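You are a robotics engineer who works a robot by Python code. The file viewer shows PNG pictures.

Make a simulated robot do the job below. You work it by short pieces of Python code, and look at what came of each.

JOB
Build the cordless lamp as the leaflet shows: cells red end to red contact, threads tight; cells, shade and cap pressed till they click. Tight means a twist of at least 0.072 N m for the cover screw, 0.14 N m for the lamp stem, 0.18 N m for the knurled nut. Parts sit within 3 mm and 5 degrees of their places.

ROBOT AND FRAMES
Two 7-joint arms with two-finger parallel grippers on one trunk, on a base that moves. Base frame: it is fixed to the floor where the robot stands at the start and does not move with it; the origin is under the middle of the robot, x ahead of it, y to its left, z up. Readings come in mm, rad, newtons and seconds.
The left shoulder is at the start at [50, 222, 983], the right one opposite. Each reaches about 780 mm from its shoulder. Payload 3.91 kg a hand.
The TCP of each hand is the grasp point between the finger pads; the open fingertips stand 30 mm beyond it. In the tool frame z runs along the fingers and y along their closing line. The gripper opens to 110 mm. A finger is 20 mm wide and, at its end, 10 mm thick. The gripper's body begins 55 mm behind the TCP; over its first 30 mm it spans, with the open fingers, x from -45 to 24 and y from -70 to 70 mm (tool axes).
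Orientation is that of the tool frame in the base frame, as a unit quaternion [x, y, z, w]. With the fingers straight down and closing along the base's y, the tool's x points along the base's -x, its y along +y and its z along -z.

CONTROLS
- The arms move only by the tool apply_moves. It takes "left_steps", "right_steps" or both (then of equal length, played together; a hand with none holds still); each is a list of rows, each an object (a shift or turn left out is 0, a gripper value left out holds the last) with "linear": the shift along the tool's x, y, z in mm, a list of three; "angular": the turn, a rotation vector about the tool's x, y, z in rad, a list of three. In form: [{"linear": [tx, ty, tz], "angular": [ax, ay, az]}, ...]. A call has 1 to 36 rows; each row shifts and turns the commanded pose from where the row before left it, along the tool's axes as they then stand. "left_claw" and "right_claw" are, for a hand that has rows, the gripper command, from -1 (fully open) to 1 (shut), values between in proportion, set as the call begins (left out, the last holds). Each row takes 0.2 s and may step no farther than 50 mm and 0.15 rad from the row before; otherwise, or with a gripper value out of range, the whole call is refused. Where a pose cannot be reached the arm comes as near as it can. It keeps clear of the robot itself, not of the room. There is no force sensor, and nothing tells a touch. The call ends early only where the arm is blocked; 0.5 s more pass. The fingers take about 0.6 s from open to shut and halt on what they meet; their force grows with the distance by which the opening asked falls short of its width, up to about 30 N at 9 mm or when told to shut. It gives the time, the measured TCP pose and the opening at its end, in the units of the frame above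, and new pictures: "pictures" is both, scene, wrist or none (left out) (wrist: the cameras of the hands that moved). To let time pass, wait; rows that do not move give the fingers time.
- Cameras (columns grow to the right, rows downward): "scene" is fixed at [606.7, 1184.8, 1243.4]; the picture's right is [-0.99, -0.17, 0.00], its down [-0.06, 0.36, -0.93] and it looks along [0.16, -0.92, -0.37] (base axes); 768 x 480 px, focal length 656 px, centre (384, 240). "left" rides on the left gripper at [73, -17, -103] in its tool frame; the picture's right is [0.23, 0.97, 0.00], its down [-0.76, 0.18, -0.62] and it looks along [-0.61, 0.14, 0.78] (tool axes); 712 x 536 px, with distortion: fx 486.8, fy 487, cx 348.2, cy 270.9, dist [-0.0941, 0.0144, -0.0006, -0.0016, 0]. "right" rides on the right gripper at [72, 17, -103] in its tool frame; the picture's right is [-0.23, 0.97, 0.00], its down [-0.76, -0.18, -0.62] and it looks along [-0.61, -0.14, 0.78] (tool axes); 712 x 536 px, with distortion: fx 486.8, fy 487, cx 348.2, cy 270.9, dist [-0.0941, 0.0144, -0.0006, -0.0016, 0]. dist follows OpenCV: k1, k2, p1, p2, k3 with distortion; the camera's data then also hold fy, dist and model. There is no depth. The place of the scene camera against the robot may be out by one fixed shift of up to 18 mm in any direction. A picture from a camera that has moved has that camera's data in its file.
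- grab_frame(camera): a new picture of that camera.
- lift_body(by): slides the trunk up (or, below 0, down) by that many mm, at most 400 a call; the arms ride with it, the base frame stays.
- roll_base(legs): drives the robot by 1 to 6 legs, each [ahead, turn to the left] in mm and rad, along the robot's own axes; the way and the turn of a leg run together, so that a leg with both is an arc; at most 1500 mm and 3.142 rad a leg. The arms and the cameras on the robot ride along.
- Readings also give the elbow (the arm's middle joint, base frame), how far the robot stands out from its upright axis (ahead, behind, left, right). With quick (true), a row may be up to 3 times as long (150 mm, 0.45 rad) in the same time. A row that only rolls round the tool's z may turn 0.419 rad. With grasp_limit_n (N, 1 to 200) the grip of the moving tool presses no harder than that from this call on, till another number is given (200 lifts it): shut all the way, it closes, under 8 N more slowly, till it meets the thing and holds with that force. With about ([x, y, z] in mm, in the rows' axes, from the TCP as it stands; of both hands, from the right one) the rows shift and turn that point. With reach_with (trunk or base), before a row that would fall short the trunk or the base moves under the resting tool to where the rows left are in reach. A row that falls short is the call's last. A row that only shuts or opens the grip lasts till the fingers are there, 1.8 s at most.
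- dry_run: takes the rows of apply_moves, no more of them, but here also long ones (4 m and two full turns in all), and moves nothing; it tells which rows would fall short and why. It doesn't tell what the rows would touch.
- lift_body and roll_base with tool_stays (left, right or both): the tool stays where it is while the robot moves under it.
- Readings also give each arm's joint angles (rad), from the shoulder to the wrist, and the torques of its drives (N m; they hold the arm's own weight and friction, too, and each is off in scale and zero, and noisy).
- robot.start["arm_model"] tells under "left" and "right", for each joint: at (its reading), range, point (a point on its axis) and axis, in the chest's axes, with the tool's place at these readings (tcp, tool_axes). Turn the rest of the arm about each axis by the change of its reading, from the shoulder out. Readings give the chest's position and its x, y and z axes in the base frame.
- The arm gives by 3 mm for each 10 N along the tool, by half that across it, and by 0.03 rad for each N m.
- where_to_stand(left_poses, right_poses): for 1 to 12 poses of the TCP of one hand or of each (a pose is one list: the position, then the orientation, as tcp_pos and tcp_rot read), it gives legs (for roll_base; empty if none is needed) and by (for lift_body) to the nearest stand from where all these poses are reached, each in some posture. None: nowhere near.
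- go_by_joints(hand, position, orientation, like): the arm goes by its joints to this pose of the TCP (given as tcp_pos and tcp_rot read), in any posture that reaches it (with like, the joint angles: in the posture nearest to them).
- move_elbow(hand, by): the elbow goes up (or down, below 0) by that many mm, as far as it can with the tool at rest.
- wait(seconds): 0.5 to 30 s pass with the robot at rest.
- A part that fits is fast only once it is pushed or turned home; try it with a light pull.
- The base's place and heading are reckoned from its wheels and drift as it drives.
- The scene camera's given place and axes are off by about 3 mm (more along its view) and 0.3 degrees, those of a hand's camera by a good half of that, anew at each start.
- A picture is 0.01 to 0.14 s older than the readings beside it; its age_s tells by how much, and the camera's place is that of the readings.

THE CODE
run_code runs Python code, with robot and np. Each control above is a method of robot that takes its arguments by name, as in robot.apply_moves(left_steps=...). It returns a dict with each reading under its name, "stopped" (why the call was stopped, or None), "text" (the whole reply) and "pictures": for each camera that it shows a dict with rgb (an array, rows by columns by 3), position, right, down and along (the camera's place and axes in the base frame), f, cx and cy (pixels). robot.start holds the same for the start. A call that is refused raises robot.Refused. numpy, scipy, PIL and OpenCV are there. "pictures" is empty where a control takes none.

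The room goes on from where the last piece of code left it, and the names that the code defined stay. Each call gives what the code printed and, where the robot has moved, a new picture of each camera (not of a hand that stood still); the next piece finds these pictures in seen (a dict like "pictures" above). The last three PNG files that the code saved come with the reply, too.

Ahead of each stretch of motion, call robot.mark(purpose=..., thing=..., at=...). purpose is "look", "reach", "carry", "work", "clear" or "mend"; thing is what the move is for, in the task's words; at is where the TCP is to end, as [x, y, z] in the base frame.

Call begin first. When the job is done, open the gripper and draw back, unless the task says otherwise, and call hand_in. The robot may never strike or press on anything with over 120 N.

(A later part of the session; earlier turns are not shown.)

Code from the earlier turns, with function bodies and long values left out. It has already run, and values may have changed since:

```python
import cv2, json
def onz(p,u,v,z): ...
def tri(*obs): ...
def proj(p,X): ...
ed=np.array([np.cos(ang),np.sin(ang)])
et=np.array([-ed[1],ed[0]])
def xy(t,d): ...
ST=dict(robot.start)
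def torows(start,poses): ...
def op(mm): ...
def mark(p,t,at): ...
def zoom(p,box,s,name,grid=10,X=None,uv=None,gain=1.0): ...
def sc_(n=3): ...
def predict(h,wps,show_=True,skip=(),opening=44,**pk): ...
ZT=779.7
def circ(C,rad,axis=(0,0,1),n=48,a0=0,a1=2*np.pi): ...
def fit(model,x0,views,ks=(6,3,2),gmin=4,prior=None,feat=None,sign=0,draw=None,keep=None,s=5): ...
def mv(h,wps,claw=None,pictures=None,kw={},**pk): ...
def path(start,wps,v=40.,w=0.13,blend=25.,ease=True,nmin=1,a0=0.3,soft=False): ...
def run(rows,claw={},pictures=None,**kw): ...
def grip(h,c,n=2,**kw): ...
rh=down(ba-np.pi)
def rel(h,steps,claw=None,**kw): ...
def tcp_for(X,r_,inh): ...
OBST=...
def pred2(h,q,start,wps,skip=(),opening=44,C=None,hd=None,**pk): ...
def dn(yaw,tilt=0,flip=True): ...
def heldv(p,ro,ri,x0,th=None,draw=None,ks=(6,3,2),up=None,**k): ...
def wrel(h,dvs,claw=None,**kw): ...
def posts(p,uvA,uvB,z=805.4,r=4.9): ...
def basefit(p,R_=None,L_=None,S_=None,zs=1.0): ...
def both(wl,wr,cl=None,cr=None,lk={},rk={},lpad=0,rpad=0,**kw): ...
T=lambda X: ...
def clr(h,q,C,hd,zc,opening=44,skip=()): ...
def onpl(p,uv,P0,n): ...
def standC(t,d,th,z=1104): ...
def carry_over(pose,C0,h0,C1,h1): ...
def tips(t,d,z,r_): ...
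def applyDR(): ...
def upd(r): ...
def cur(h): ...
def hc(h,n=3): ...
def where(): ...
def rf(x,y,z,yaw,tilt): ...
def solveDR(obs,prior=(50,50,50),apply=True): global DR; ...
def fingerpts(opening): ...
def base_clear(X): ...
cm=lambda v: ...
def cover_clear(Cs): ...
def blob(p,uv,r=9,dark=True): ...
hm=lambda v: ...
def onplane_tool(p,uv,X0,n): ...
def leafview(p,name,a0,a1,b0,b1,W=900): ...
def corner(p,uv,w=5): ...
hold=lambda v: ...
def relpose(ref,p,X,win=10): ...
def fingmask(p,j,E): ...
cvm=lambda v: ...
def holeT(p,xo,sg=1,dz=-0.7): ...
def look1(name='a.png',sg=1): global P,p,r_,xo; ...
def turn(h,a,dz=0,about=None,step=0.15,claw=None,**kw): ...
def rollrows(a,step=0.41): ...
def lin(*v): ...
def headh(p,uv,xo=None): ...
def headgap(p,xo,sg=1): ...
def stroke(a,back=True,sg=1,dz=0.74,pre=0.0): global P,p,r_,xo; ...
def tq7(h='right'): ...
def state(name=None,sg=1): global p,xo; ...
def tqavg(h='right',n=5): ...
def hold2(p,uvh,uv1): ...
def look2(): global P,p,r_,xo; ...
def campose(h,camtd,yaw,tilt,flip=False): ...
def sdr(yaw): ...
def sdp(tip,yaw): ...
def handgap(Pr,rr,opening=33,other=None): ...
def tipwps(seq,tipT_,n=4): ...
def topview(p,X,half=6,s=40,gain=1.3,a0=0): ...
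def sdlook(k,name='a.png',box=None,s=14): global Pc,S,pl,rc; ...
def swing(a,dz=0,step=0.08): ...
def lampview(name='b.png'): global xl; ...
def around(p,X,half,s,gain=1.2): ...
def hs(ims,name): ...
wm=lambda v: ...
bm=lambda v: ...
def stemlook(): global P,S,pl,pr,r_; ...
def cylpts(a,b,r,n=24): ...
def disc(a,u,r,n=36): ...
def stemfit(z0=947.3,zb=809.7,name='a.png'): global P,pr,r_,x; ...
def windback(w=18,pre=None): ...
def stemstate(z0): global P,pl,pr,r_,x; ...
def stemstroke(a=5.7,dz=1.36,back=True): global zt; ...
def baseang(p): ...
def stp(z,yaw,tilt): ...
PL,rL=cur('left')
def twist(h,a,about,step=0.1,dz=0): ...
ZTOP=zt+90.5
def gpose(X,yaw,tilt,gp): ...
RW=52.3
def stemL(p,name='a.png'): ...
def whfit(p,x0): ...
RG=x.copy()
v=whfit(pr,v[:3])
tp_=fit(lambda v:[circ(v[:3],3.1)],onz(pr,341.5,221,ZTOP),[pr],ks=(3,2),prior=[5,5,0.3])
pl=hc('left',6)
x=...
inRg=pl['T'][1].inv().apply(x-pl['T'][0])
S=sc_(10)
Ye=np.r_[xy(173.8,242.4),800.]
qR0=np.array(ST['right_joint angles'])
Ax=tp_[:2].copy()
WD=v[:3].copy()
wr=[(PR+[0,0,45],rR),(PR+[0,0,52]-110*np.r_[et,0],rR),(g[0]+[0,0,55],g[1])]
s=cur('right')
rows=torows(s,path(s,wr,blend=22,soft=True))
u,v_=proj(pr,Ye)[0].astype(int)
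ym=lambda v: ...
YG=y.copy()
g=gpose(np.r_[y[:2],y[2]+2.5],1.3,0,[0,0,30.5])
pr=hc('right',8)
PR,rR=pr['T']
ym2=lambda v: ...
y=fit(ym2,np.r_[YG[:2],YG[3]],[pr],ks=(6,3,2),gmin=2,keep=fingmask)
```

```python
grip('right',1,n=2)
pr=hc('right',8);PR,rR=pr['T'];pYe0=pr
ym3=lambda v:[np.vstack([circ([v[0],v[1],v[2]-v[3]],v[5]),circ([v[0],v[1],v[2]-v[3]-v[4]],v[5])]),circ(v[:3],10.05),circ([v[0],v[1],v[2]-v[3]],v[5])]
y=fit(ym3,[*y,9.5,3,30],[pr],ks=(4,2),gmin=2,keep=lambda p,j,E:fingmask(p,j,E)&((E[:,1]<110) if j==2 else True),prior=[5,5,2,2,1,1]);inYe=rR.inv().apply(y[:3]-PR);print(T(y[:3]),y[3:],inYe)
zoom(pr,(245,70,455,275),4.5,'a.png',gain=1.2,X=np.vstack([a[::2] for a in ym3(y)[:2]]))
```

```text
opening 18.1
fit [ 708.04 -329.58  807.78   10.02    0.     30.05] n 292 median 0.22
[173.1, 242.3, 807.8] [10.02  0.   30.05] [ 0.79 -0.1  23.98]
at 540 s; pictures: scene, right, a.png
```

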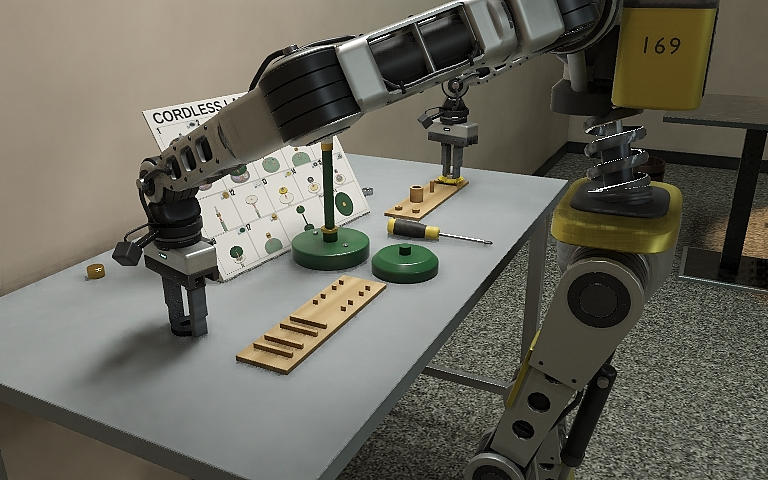

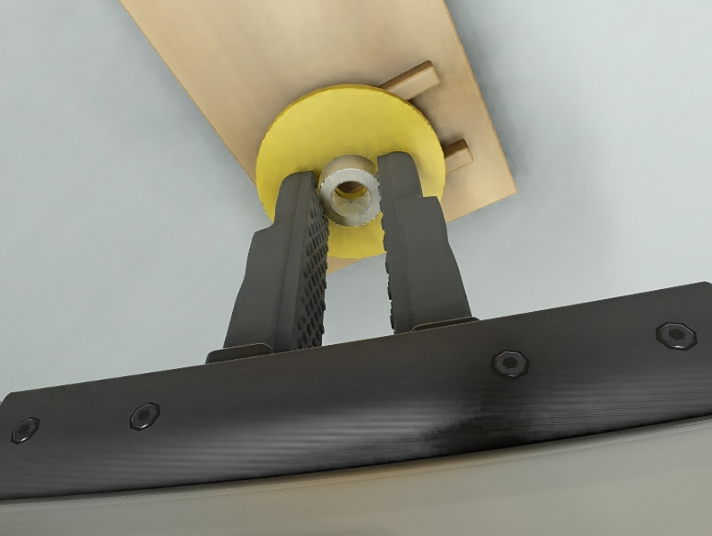

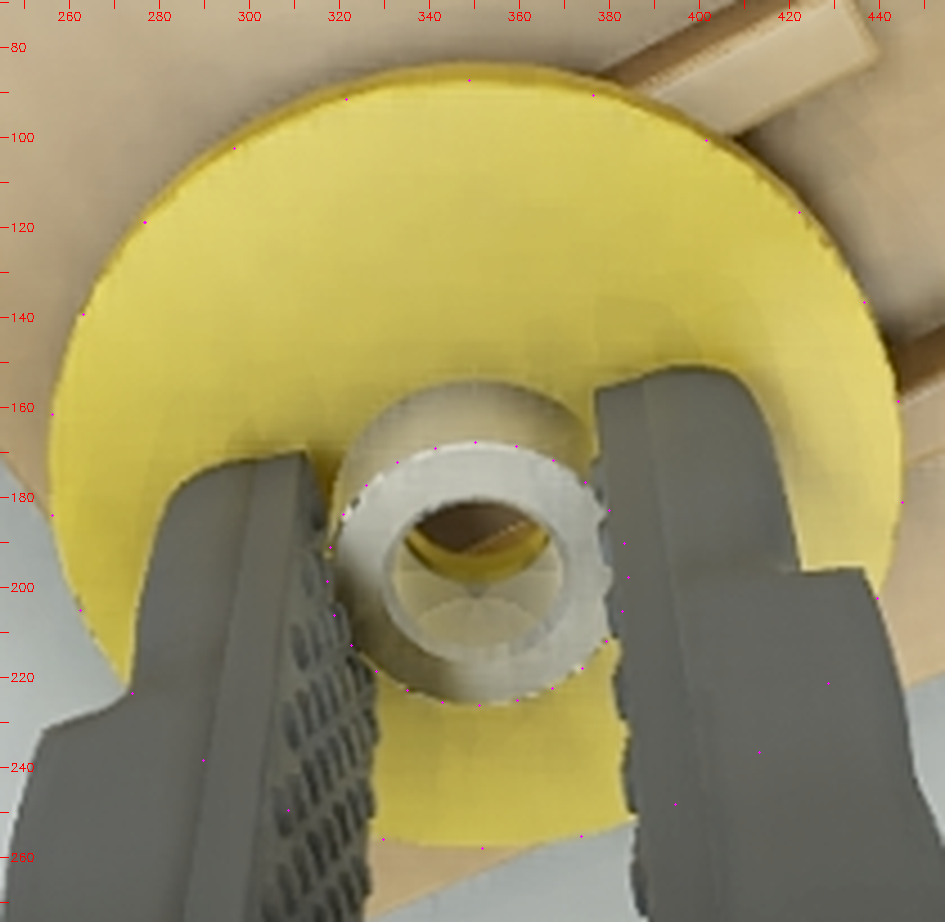

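```python
rT=dn(2.0,0);TY=np.r_[Ax,ZTOP+7+13.5]-rT.apply(inYe)
wr=[(PR+[0,0,70],rR),(TY+[0,0,10]-130*np.r_[et,0],rT),(TY,rT)]
predict('right',wr,opening=19,skip=('yellow',))
mark('carry','yellow disc',TY)
mv('right',wr,blend=25,soft=True)
def yelook(name='a.png'):
    global pr,PR,rR,wd,yh
    pr=hc('right',8);PR,rR=pr['T'];yh=PR+rR.apply(inYe)
    yc=cv2.convexHull(proj(pr,np.vstack([circ(yh-[0,0,10],31.5),circ(yh-[0,0,14],31.5)])).astype(np.float32))
    wd=fit(lambda v:[circ(v[:3],RW)],WD,[pr],ks=(8,4,2),gmin=2,keep=lambda p,j,E:fingmask(p,j,E)&(E[:,1]>4)&np.array([cv2.pointPolygonTest(yc,(float(a),float(b)),True)<-2 for a,b in E],bool))
    print('white',T(wd),'hub',T(yh),ST['right_opening'],ST['right_joint torques'])
    zoom(pr,(200,0,500,280),3.4,name,gain=1.0,X=np.vstack([circ(wd,RW,n=36),circ(yh-[0,0,10],30.05,n=24),circ(yh,10.05,n=12)]))
yelook()
```

```text
q end [ 1.63 -0.01 -1.37  1.31 -1.56  1.78 -0.64] min [ 1.04 -0.01 -1.52  1.31 -1.75  1.12 -0.89] max [ 1.63  1.37 -1.32  1.98 -1.51  1.83 -0.63] err 0.0 swivel 1.7 {'leaf': 141, 'wall': 328, 'shade': 256, 'cover': 261, 'nut': 169, 'cap': 453, 'ring': 399, 'sleeve': 519, 'handle': 216, 'stem': 16, 'socket': 120, 'peg': 73, 'disc': 42, 'fin': 226}
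fit [ 891.32  134.24 1031.  ] n 226 median 0.15
white [670.6, 276.9, 1031.0] hub [670.9, 278.0, 1080.5] 18.1 [13.09, 1.08, 5.34, -1.06, 0.1, -0.05, -0.01]
at 545 s; pictures: scene, right, a.png
```

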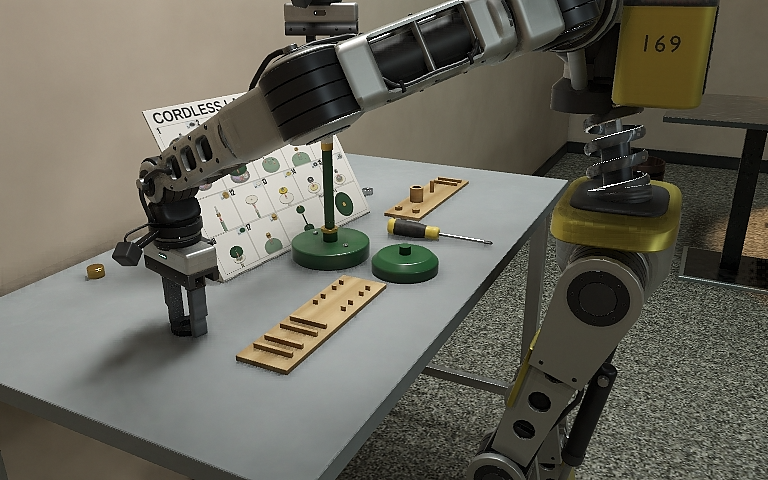

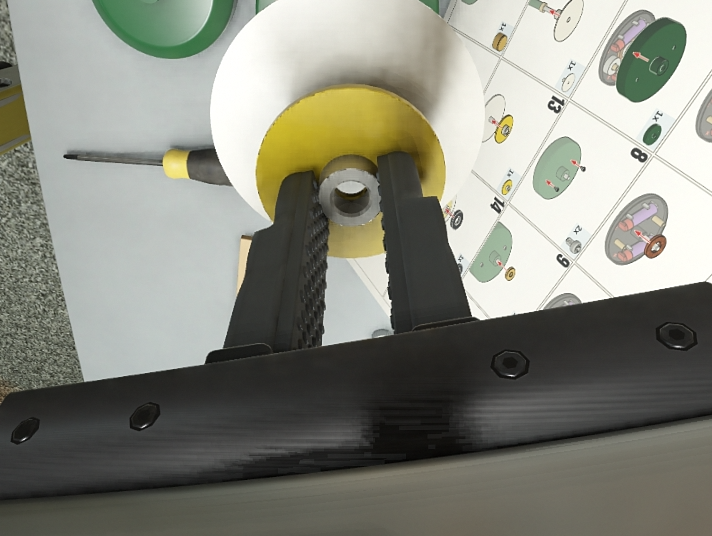

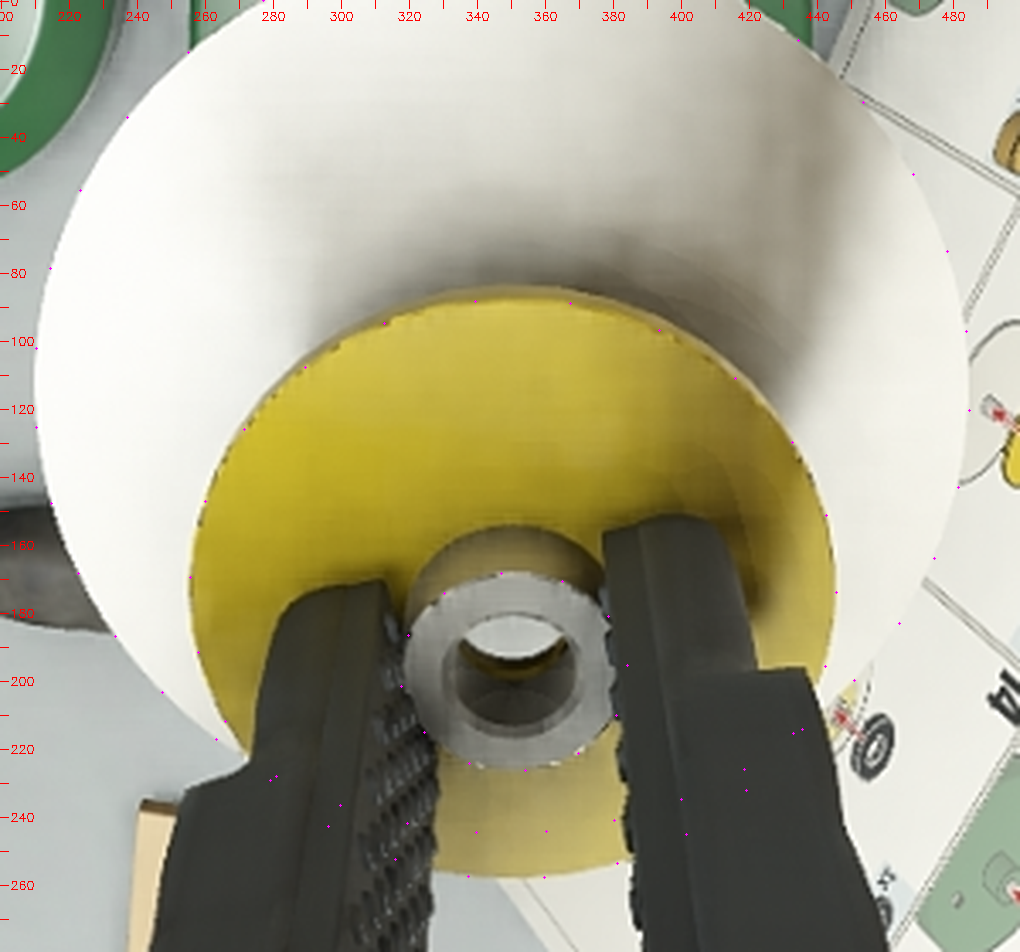

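```python
d_=np.r_[-0.4*et-1.35*ed,0];mark('carry','yellow disc',PR+d_-[0,0,36])
wrel('right',[d_*0.7-[0,0,1.5],d_*0.3-[0,0,3.5],[0,0,-5],[0,0,-5],[0,0,-4]])
yelook();zoom(pr,(310,150,395,240),10,'b.png',gain=1.4)
```

```text
fit [ 891.87  133.66 1030.55] n 240 median 0.17
white [670.2, 277.6, 1030.5] hub [669.5, 277.1, 1062.6] 17.6 [13.53, 0.27, 5.32, -1.21, 0.12, -0.01, -0.02]
at 546 s; pictures: scene, right, a.png, b.png
```

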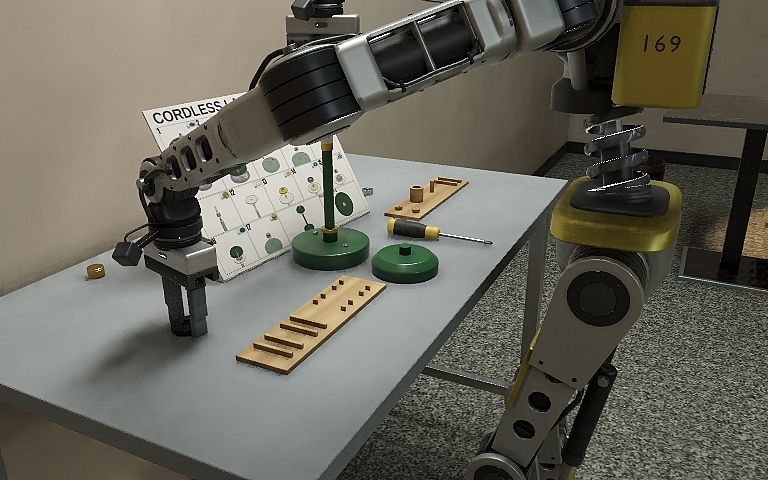

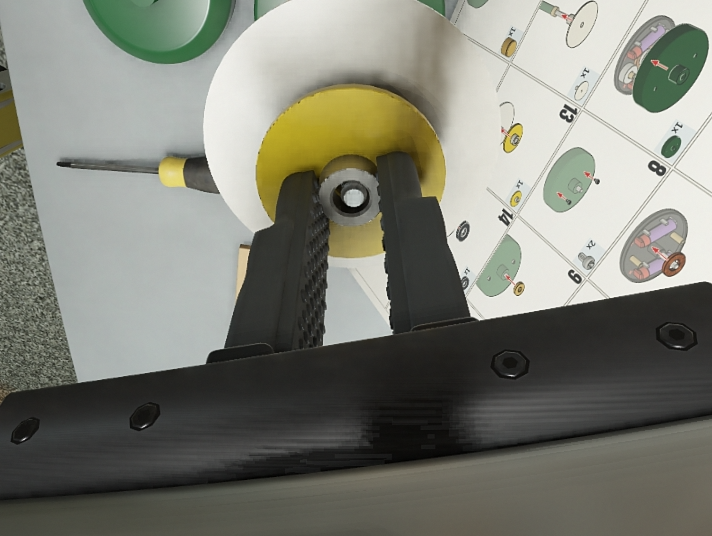

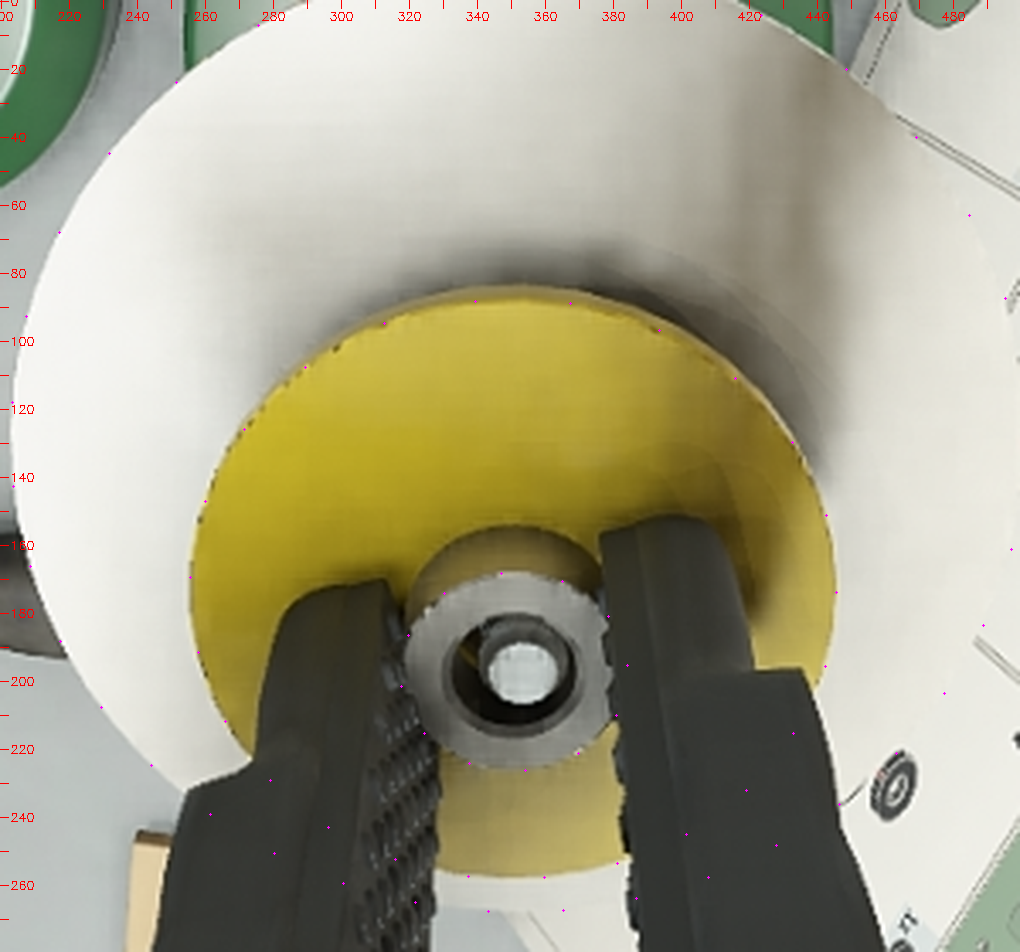

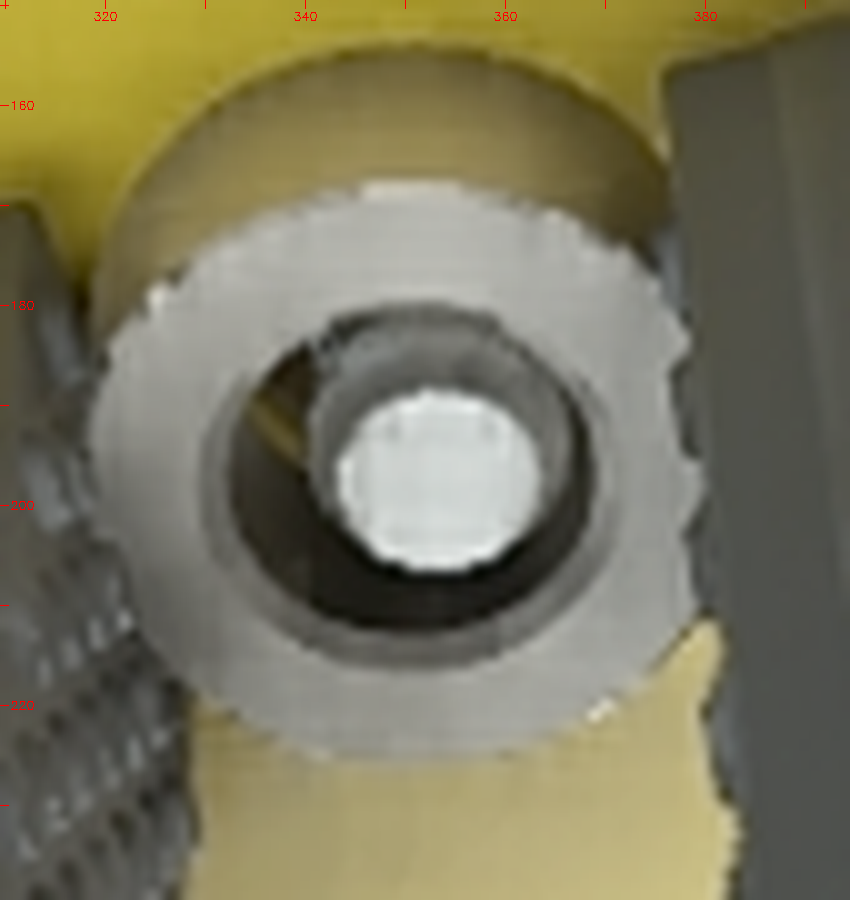

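```python
rel('right',[[-0.6,0.9,2],[0,0,5],[0,0,5],[0,0,4],[0,0,2.3]])
yelook();zoom(pr,(310,150,395,260),9,'b.png',gain=1.4)
```

```text
fit [ 892.03  133.5  1031.01] n 289 median 0.17
white [670.1, 277.8, 1031.0] hub [669.5, 277.8, 1045.3] 17.6 [13.08, 0.38, 4.92, -0.79, 0.08, 0.05, 0.04]
at 548 s; pictures: scene, right, a.png, b.png
```

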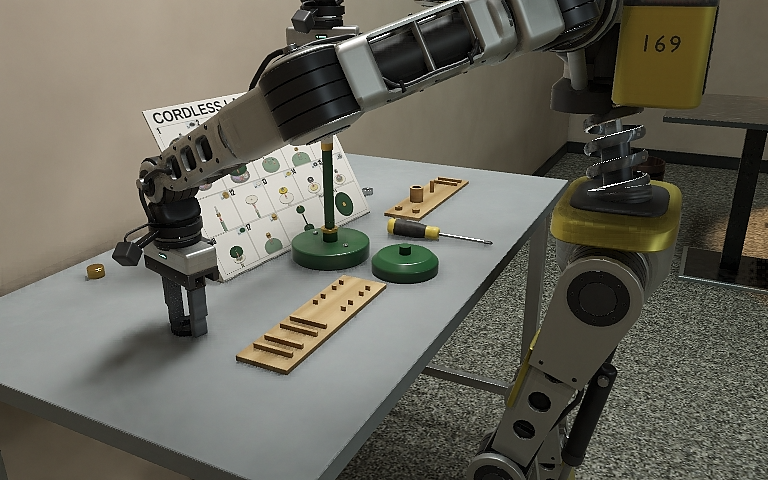

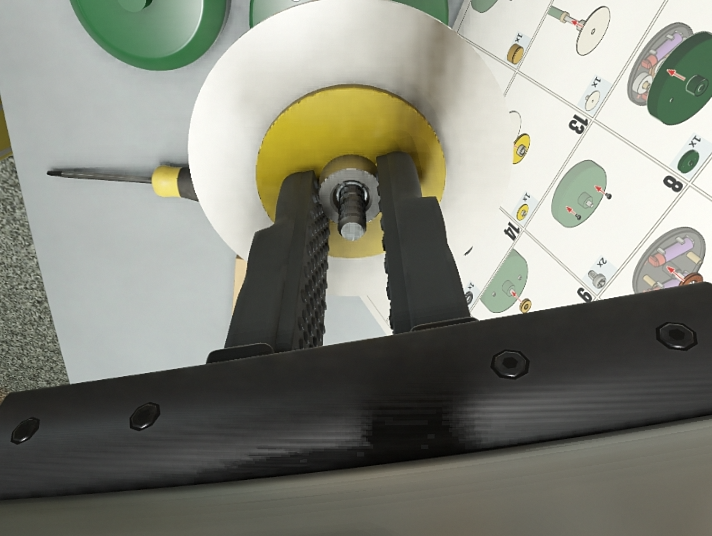

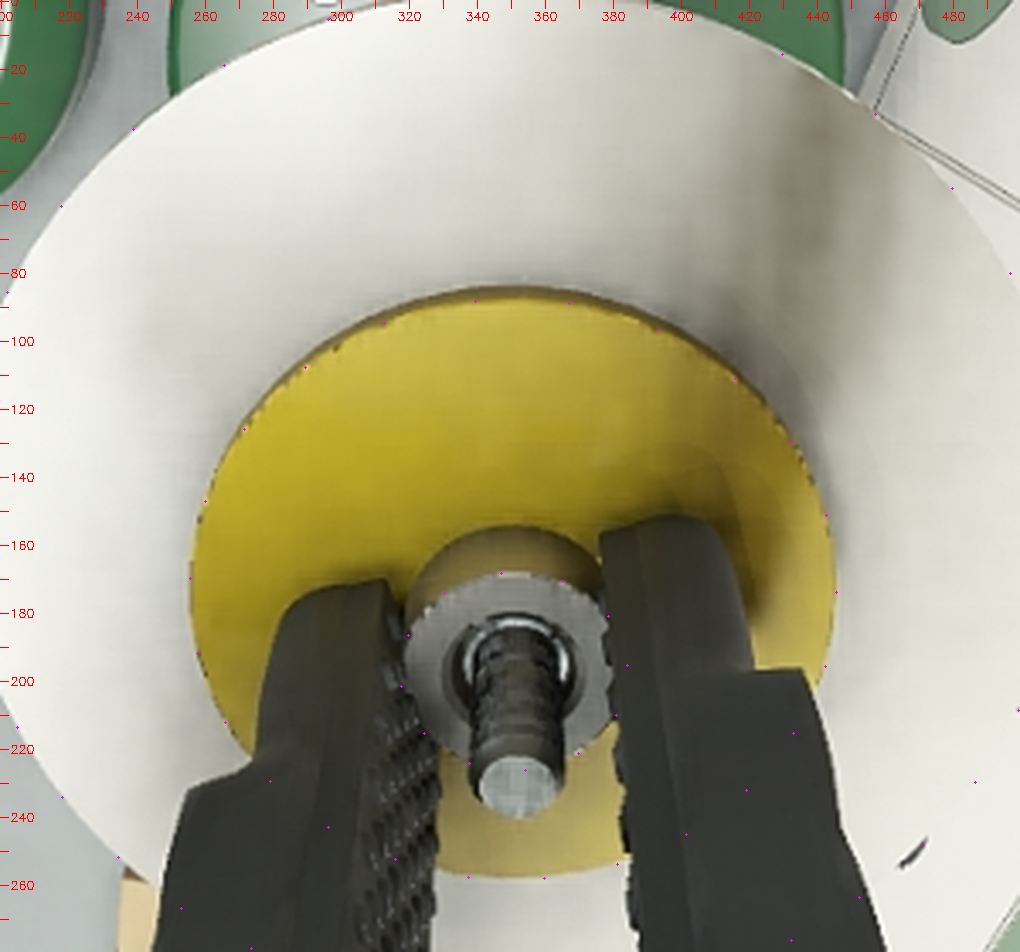

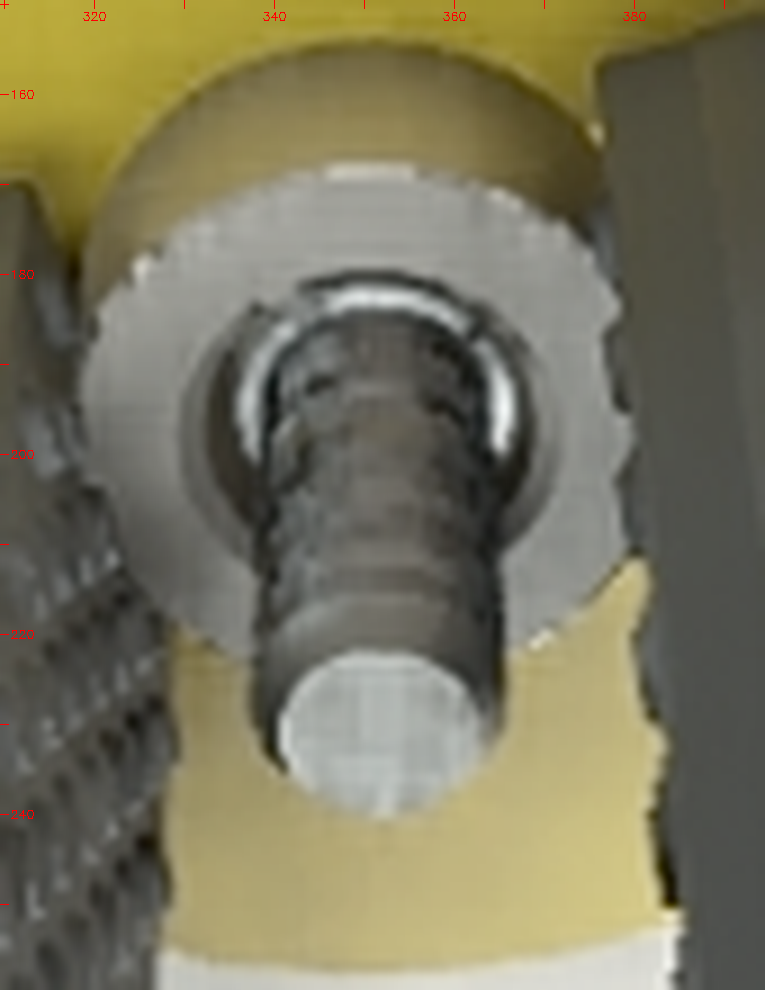

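```python
mark('clear','yellow disc',PR+[0,0,45])
grip('right',op(46),n=2)
pr=hc('right',6);PR,rR=pr['T'];y=fit(ym2,PR+rR.apply(inYe),[pr],ks=(6,3,2),gmin=2,keep=fingmask);y=fit(lambda v:[circ(v[:3],10.05),circ(v[:3]-[0,0,10],30.05)],y,[pr],ks=(3,2),gmin=2,keep=fingmask);print('hub top',T(y));YH=y.copy()
tp_=onz(pr,351.7,231,ZTOP)
OBST.pop('yellow',None);OBST.pop('sleeve',None)
Nu=np.r_[xy(315.1,392.1),792.];gN=gpose(np.r_[Nu[:2],ZT+2.5],3.5,0,[0,0,30.5])
wr=[(PR+[0,0,42],rR),(PR+[0,0,50]-110*np.r_[et,0],dn(2.5,0)),(np.r_[xy(330,330),1000],gN[1]),(gN[0]+[0,0,55],gN[1])]
predict('right',wr+[gN],opening=46,skip=('nut',))
sL=cur('left');rL=dn(1.3,0);TR_=np.r_[YH[:2],ZTOP+6+10]-rL.apply(inRg)
wl=[(sL[0]+[0,0,70],sL[1]),(TR_+[0,0,10]+130*np.r_[et,0],rL),(TR_,rL)]
predict('left',wl,opening=46,skip=('ring',))
```

```text
opening 45.9
fit [ 891.99  133.88 1045.38] n 282 median 0.23
fit [ 892.25  134.49 1046.77] n 271 median 0.51
hub top [671.1, 277.7, 1046.8]
q end [ 1.26  0.62 -1.79  1.05 -1.6   1.1  -3.  ] min [ 1.23  0.01 -1.82  1.05 -1.72  1.1  -3.  ] max [ 1.7   0.91 -1.41  1.74 -1.45  1.76 -0.63] err 15.5 swivel 1.34 {'leaf': 39, 'wall': 225, 'shade': 233, 'cover': 245, 'cap': 430, 'ring': 381, 'handle': 193, 'stem': 26, 'socket': 90, 'peg': 101, 'disc': 22, 'fin': 205}
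q end [ 1.67  0.46 -1.46  1.7   1.68 -1.71 -0.62] min [ 1.17  0.46 -1.62  1.2   1.46 -1.75 -1.56] max [ 1.67  1.02 -1.44  1.8   1.69 -1.14 -0.62] err 0.0 swivel 1.61 {'leaf': 118, 'wall': 285, 'shade': 244, 'cover': 208, 'nut': 429, 'cap': 216, 'handle': 287, 'stem': 23, 'socket': 395, 'peg': 463, 'disc': 34, 'fin': 189}
at 548 s; pictures: scene, right
```

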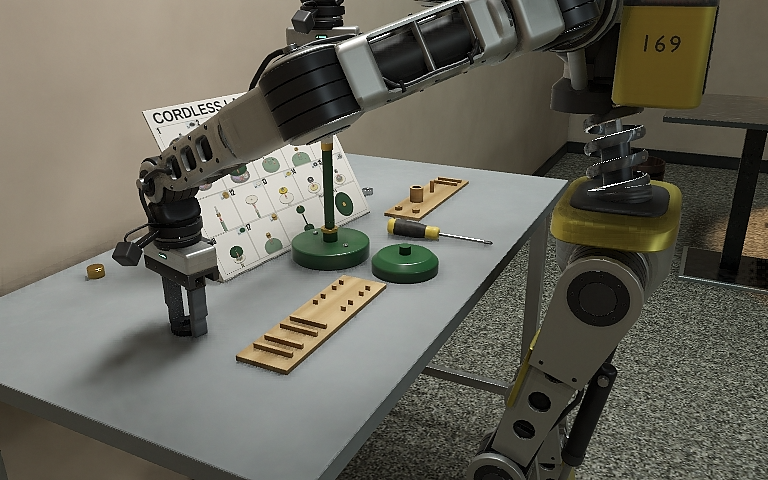

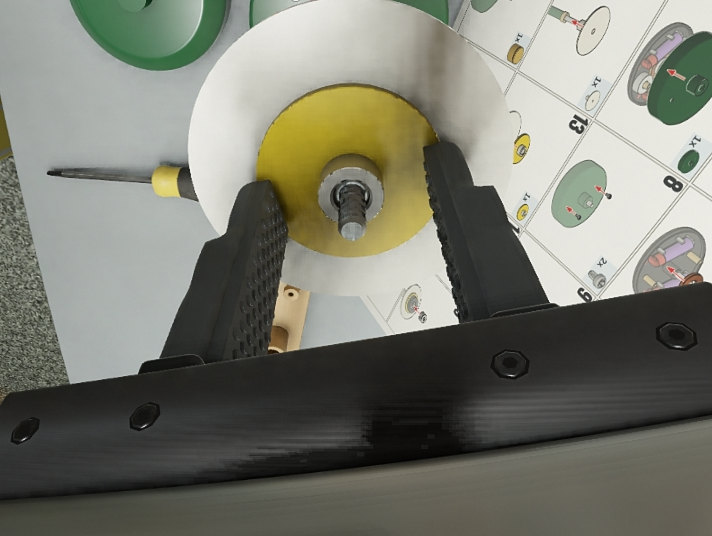

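```python
gN=gpose(np.r_[Nu[:2],ZT+2.5],3.2,0,[0,0,30.5])
wr=[(PR+[0,0,42],rR),(PR+[0,0,50]-110*np.r_[et,0],dn(2.3,0)),(np.r_[xy(330,330),1000],gN[1]),(gN[0]+[0,0,55],gN[1])]
predict('right',wr+[gN],opening=46,skip=('nut',))
YH=np.r_[xy(670.2,277.7),1044.7];TR_=np.r_[YH[:2],ZTOP+6+10]-rL.apply(inRg)
wl=[(sL[0]+[0,0,70],sL[1]),(TR_+[0,0,10]+130*np.r_[et,0],rL),(TR_,rL)]
mark('carry','black ring',TR_)
both(wl,wr,1,op(46),lk=dict(blend=25,soft=True),rk=dict(blend=20))
pl=hc('left',8);pr=hc('right',8)
def rglook(name='a.png'):
    global pl,PL,rL_,wd,rh,yd
    pl=hc('left',8);PL,rL_=pl['T'];rh=PL+rL_.apply(inRg)
    yc=cv2.convexHull(proj(pl,np.vstack([circ(rh,24.5),circ(rh-[0,0,10],24.5)])).astype(np.float32));kp=lambda p,j,E:fingmask(p,j,E)&(E[:,1]>4)&np.array([cv2.pointPolygonTest(yc,(float(a),float(b)),True)<-2 for a,b in E],bool)
    wd=fit(lambda v:[circ(v[:3],RW)],WD,[pl],ks=(10,4,2),gmin=2,keep=kp)
    print('white',T(wd),'ring',T(rh),ST['left_opening'],ST['left_joint torques'])
    zoom(pl,(220,20,480,290),3.6,name,gain=1.3,X=np.vstack([circ(wd,RW,n=36),circ(wd+[0,0,3.7],30.05,n=24),circ(wd+[0,0,13.7],10.05,n=12),circ(rh,11.1,n=16)]))
rglook()
u,v_=proj(pr,Nu)[0].astype(int);zoom(pr,(u-70,v_-70,u+70,v_+60),7,'b.png',gain=1.1)
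```

```text
q end [ 1.16  0.61 -1.58  0.99 -1.73  1.18 -2.75] min [ 1.16  0.01 -1.58  0.99 -1.73  1.18 -2.75] max [ 1.7   0.91 -1.42  1.74 -1.45  1.75 -0.63] err 0.0 swivel 1.51 {'leaf': 43, 'wall': 231, 'shade': 233, 'cover': 245, 'cap': 430, 'ring': 381, 'handle': 202, 'stem': 26, 'socket': 96, 'peg': 102, 'disc': 22, 'fin': 205}
rows 18 17
fit [ 891.4   133.77 1030.9 ] n 191 median 0.16
white [670.2, 277.1, 1030.9] ring [668.8, 276.7, 1077.7] 45.7 [11.48, 0.06, 4.92, -0.99, -0.14, 0.0, 0.15]
at 552 s; pictures: scene, right, left, a.png, b.png
```

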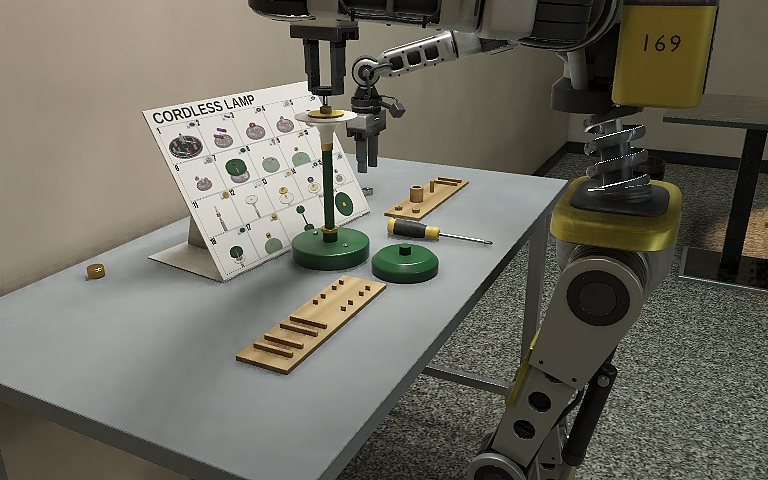

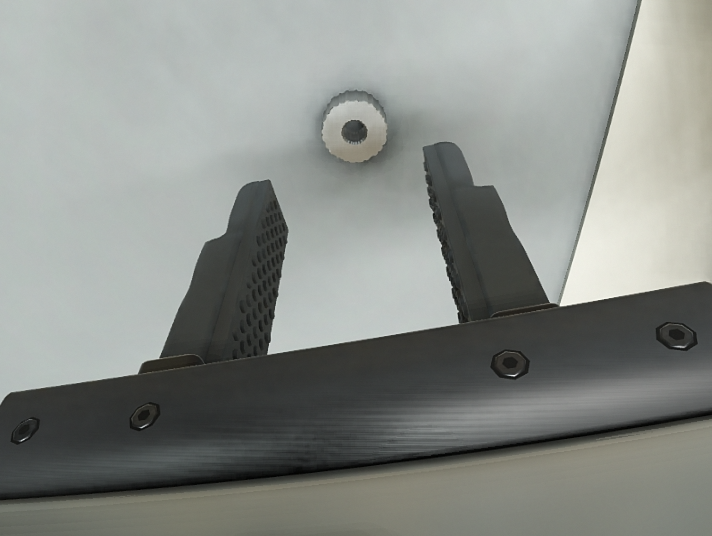

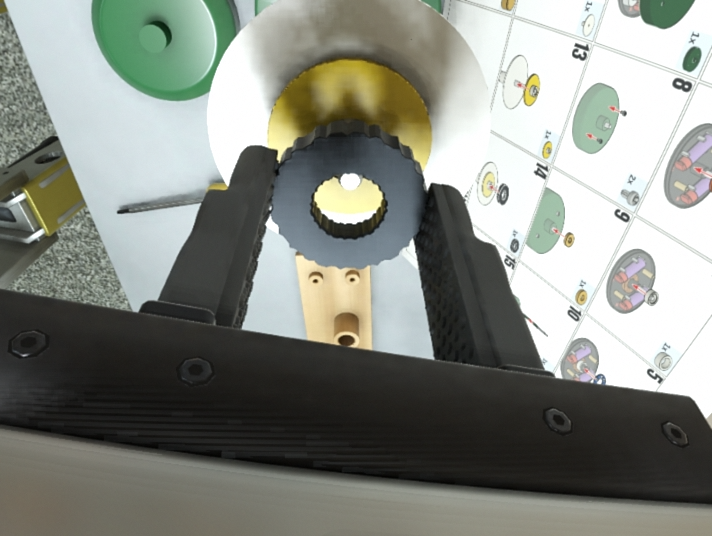

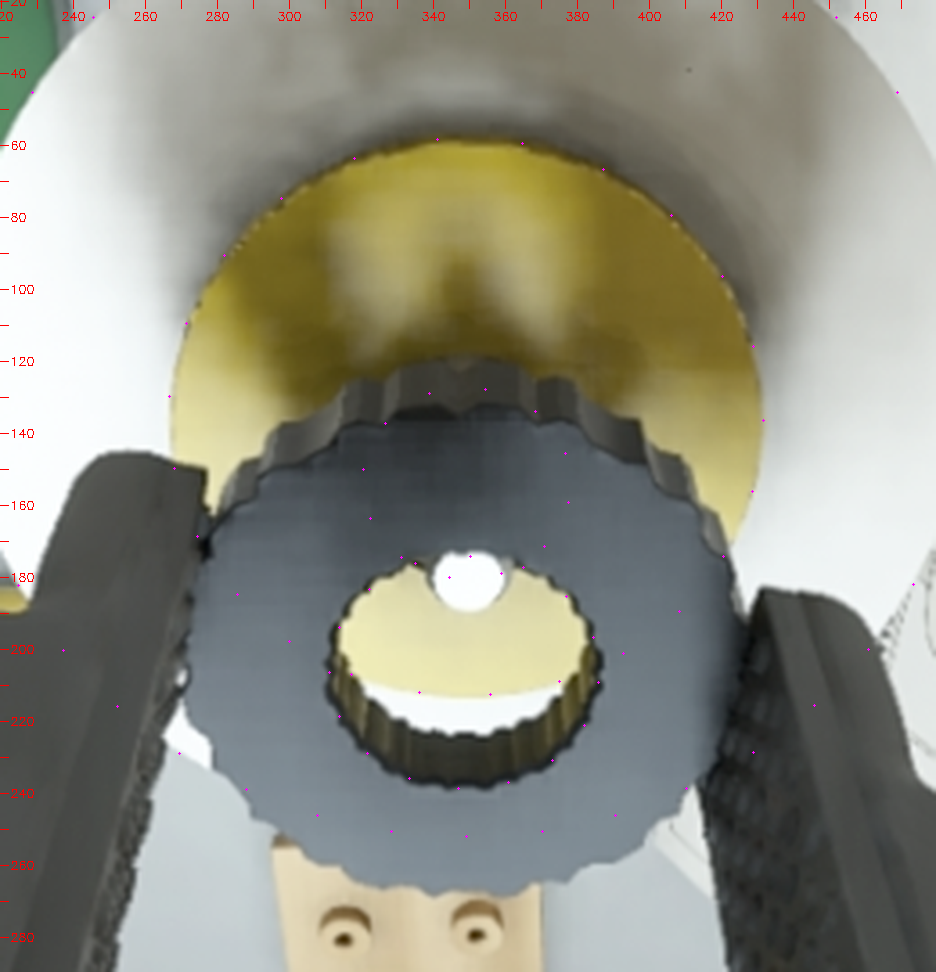

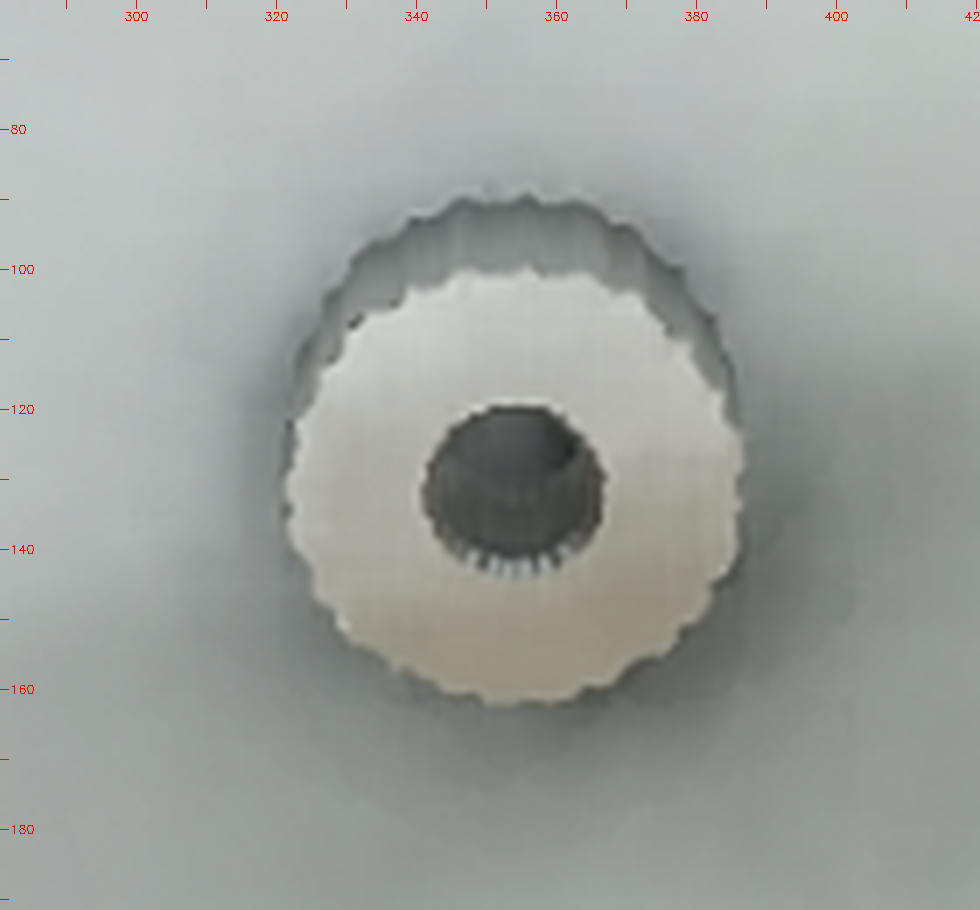

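```python
x=fit(lambda v:[np.vstack([circ([v[0],v[1],ZT],v[2]),circ([v[0],v[1],v[3]],v[2])]),circ([v[0],v[1],v[3]],v[4])],[*onz(pr,354,131.7,792)[:2],12,792,4.9],[pr],ks=(3,2),gmin=2);print(T(np.r_[x[:2],x[3]]),x[2],x[4]);NG=x.copy()
gN=gpose(np.r_[x[:2],ZT+2.5],3.2,0,[0.3,0,30.5])
d_=np.r_[wd[:2]-rh[:2]+0.2*ed,-21.5];print(d_)
mark('carry','black ring',PL+d_-[0,0,11])
both([(PL+d_*[1,1,0.4],rL_),(PL+d_,rL_)],[gN],1,op(40),lk=dict(v=8,blend=2),rk=dict(v=22))
rglook()
pr=hc('right',8);PR,rR=pr['T'];num=lambda v:[np.vstack([circ(v-[0,0,NG[3]-ZT],NG[2]),circ(v,NG[2])]),circ(v,NG[4])]
x=fit(num,np.r_[NG[:2],NG[3]],[pr],ks=(6,3,2),gmin=2,keep=fingmask,prior=[5,5,1]);print(T(x),rR.inv().apply(x-PR))
```

```text
fit [ 894.26 -238.51   12.63  791.81    5.04] n 138 median 0.37
[316.1, 392.3, 791.8] 12.627163874142282 5.036554833113917
[  0.93   1.1  -21.5 ]
rows 6 6
fit [ 890.66  134.17 1030.84] n 306 median 0.22
white [670.3, 276.3, 1030.8] ring [670.3, 276.4, 1056.4] 45.7 [11.11, 0.29, 4.89, -0.69, -0.15, -0.04, 0.17]
fit [ 894.38 -238.52  791.83] n 188 median 0.46
[316.2, 392.4, 791.8] [-0.52 -0.91 21.63]
at 554 s; pictures: scene, right, left, a.png
```

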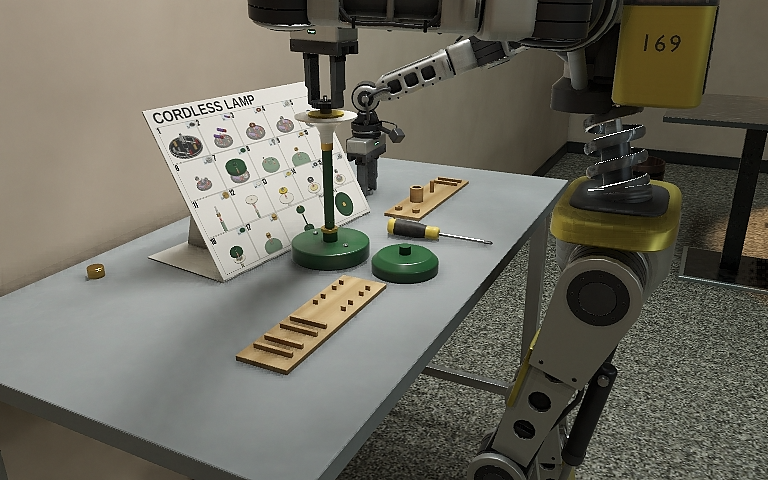

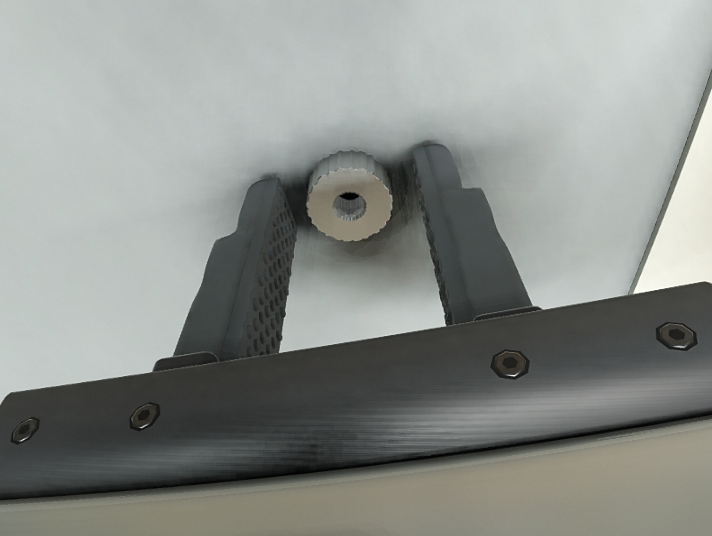

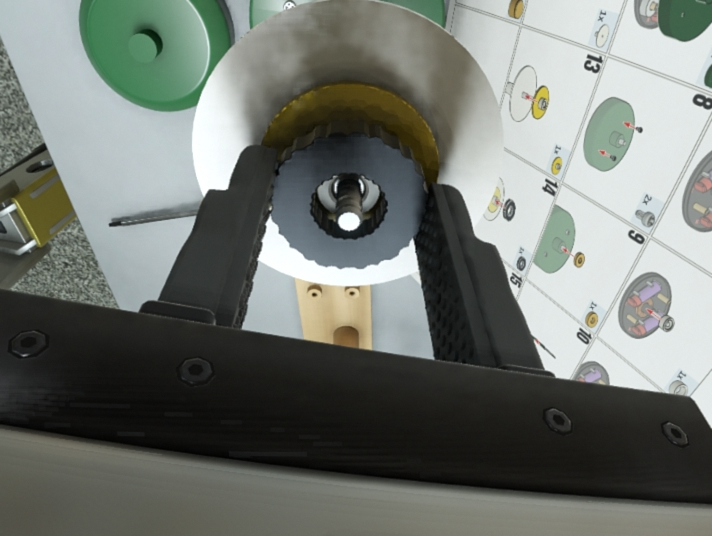

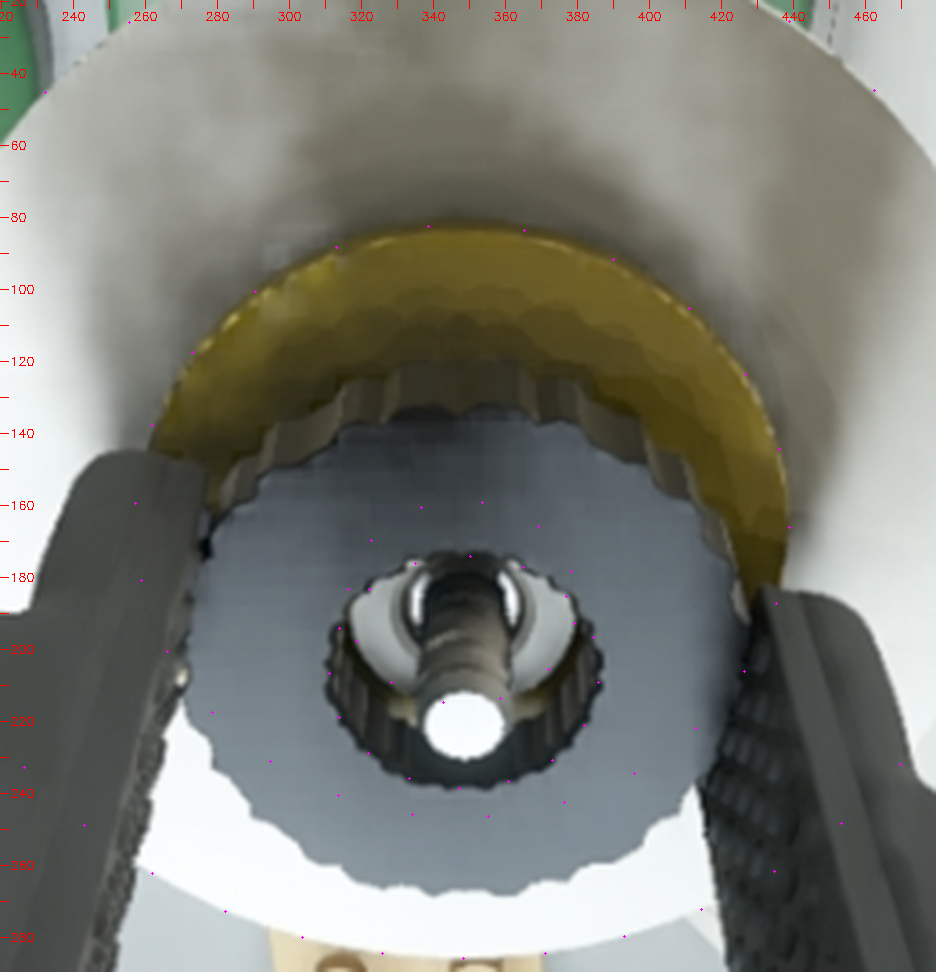

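```python
run({'left':[lin(0,0,3),lin(0,0,4.5),lin(0,0,3.2)],'right':[lin(-0.8,-0.6,0),{},{}]},{'left':1,'right':op(40)})
rglook()
pr=hc('right',6);PR,rR=pr['T'];x=fit(num,x,[pr],ks=(6,3,2),gmin=2,keep=fingmask,prior=[5,5,1]);print(T(x),rR.inv().apply(x-PR))
S=sc_(10);zoom(S,(290,80,362,135),14,'b.png',gain=1.3)
```

```text
fit [ 890.65  134.55 1030.33] n 358 median 0.17
white [670.7, 276.1, 1030.3] ring [670.6, 276.4, 1045.8] 45.7 [11.08, -0.4, 4.46, -0.52, -0.08, -0.06, 0.17]
fit [ 893.89 -238.95  791.96] n 189 median 0.54
[315.6, 392.1, 792.0] [-0.13 -0.09 21.5 ]
at 555 s; pictures: scene, left, a.png, b.png
```

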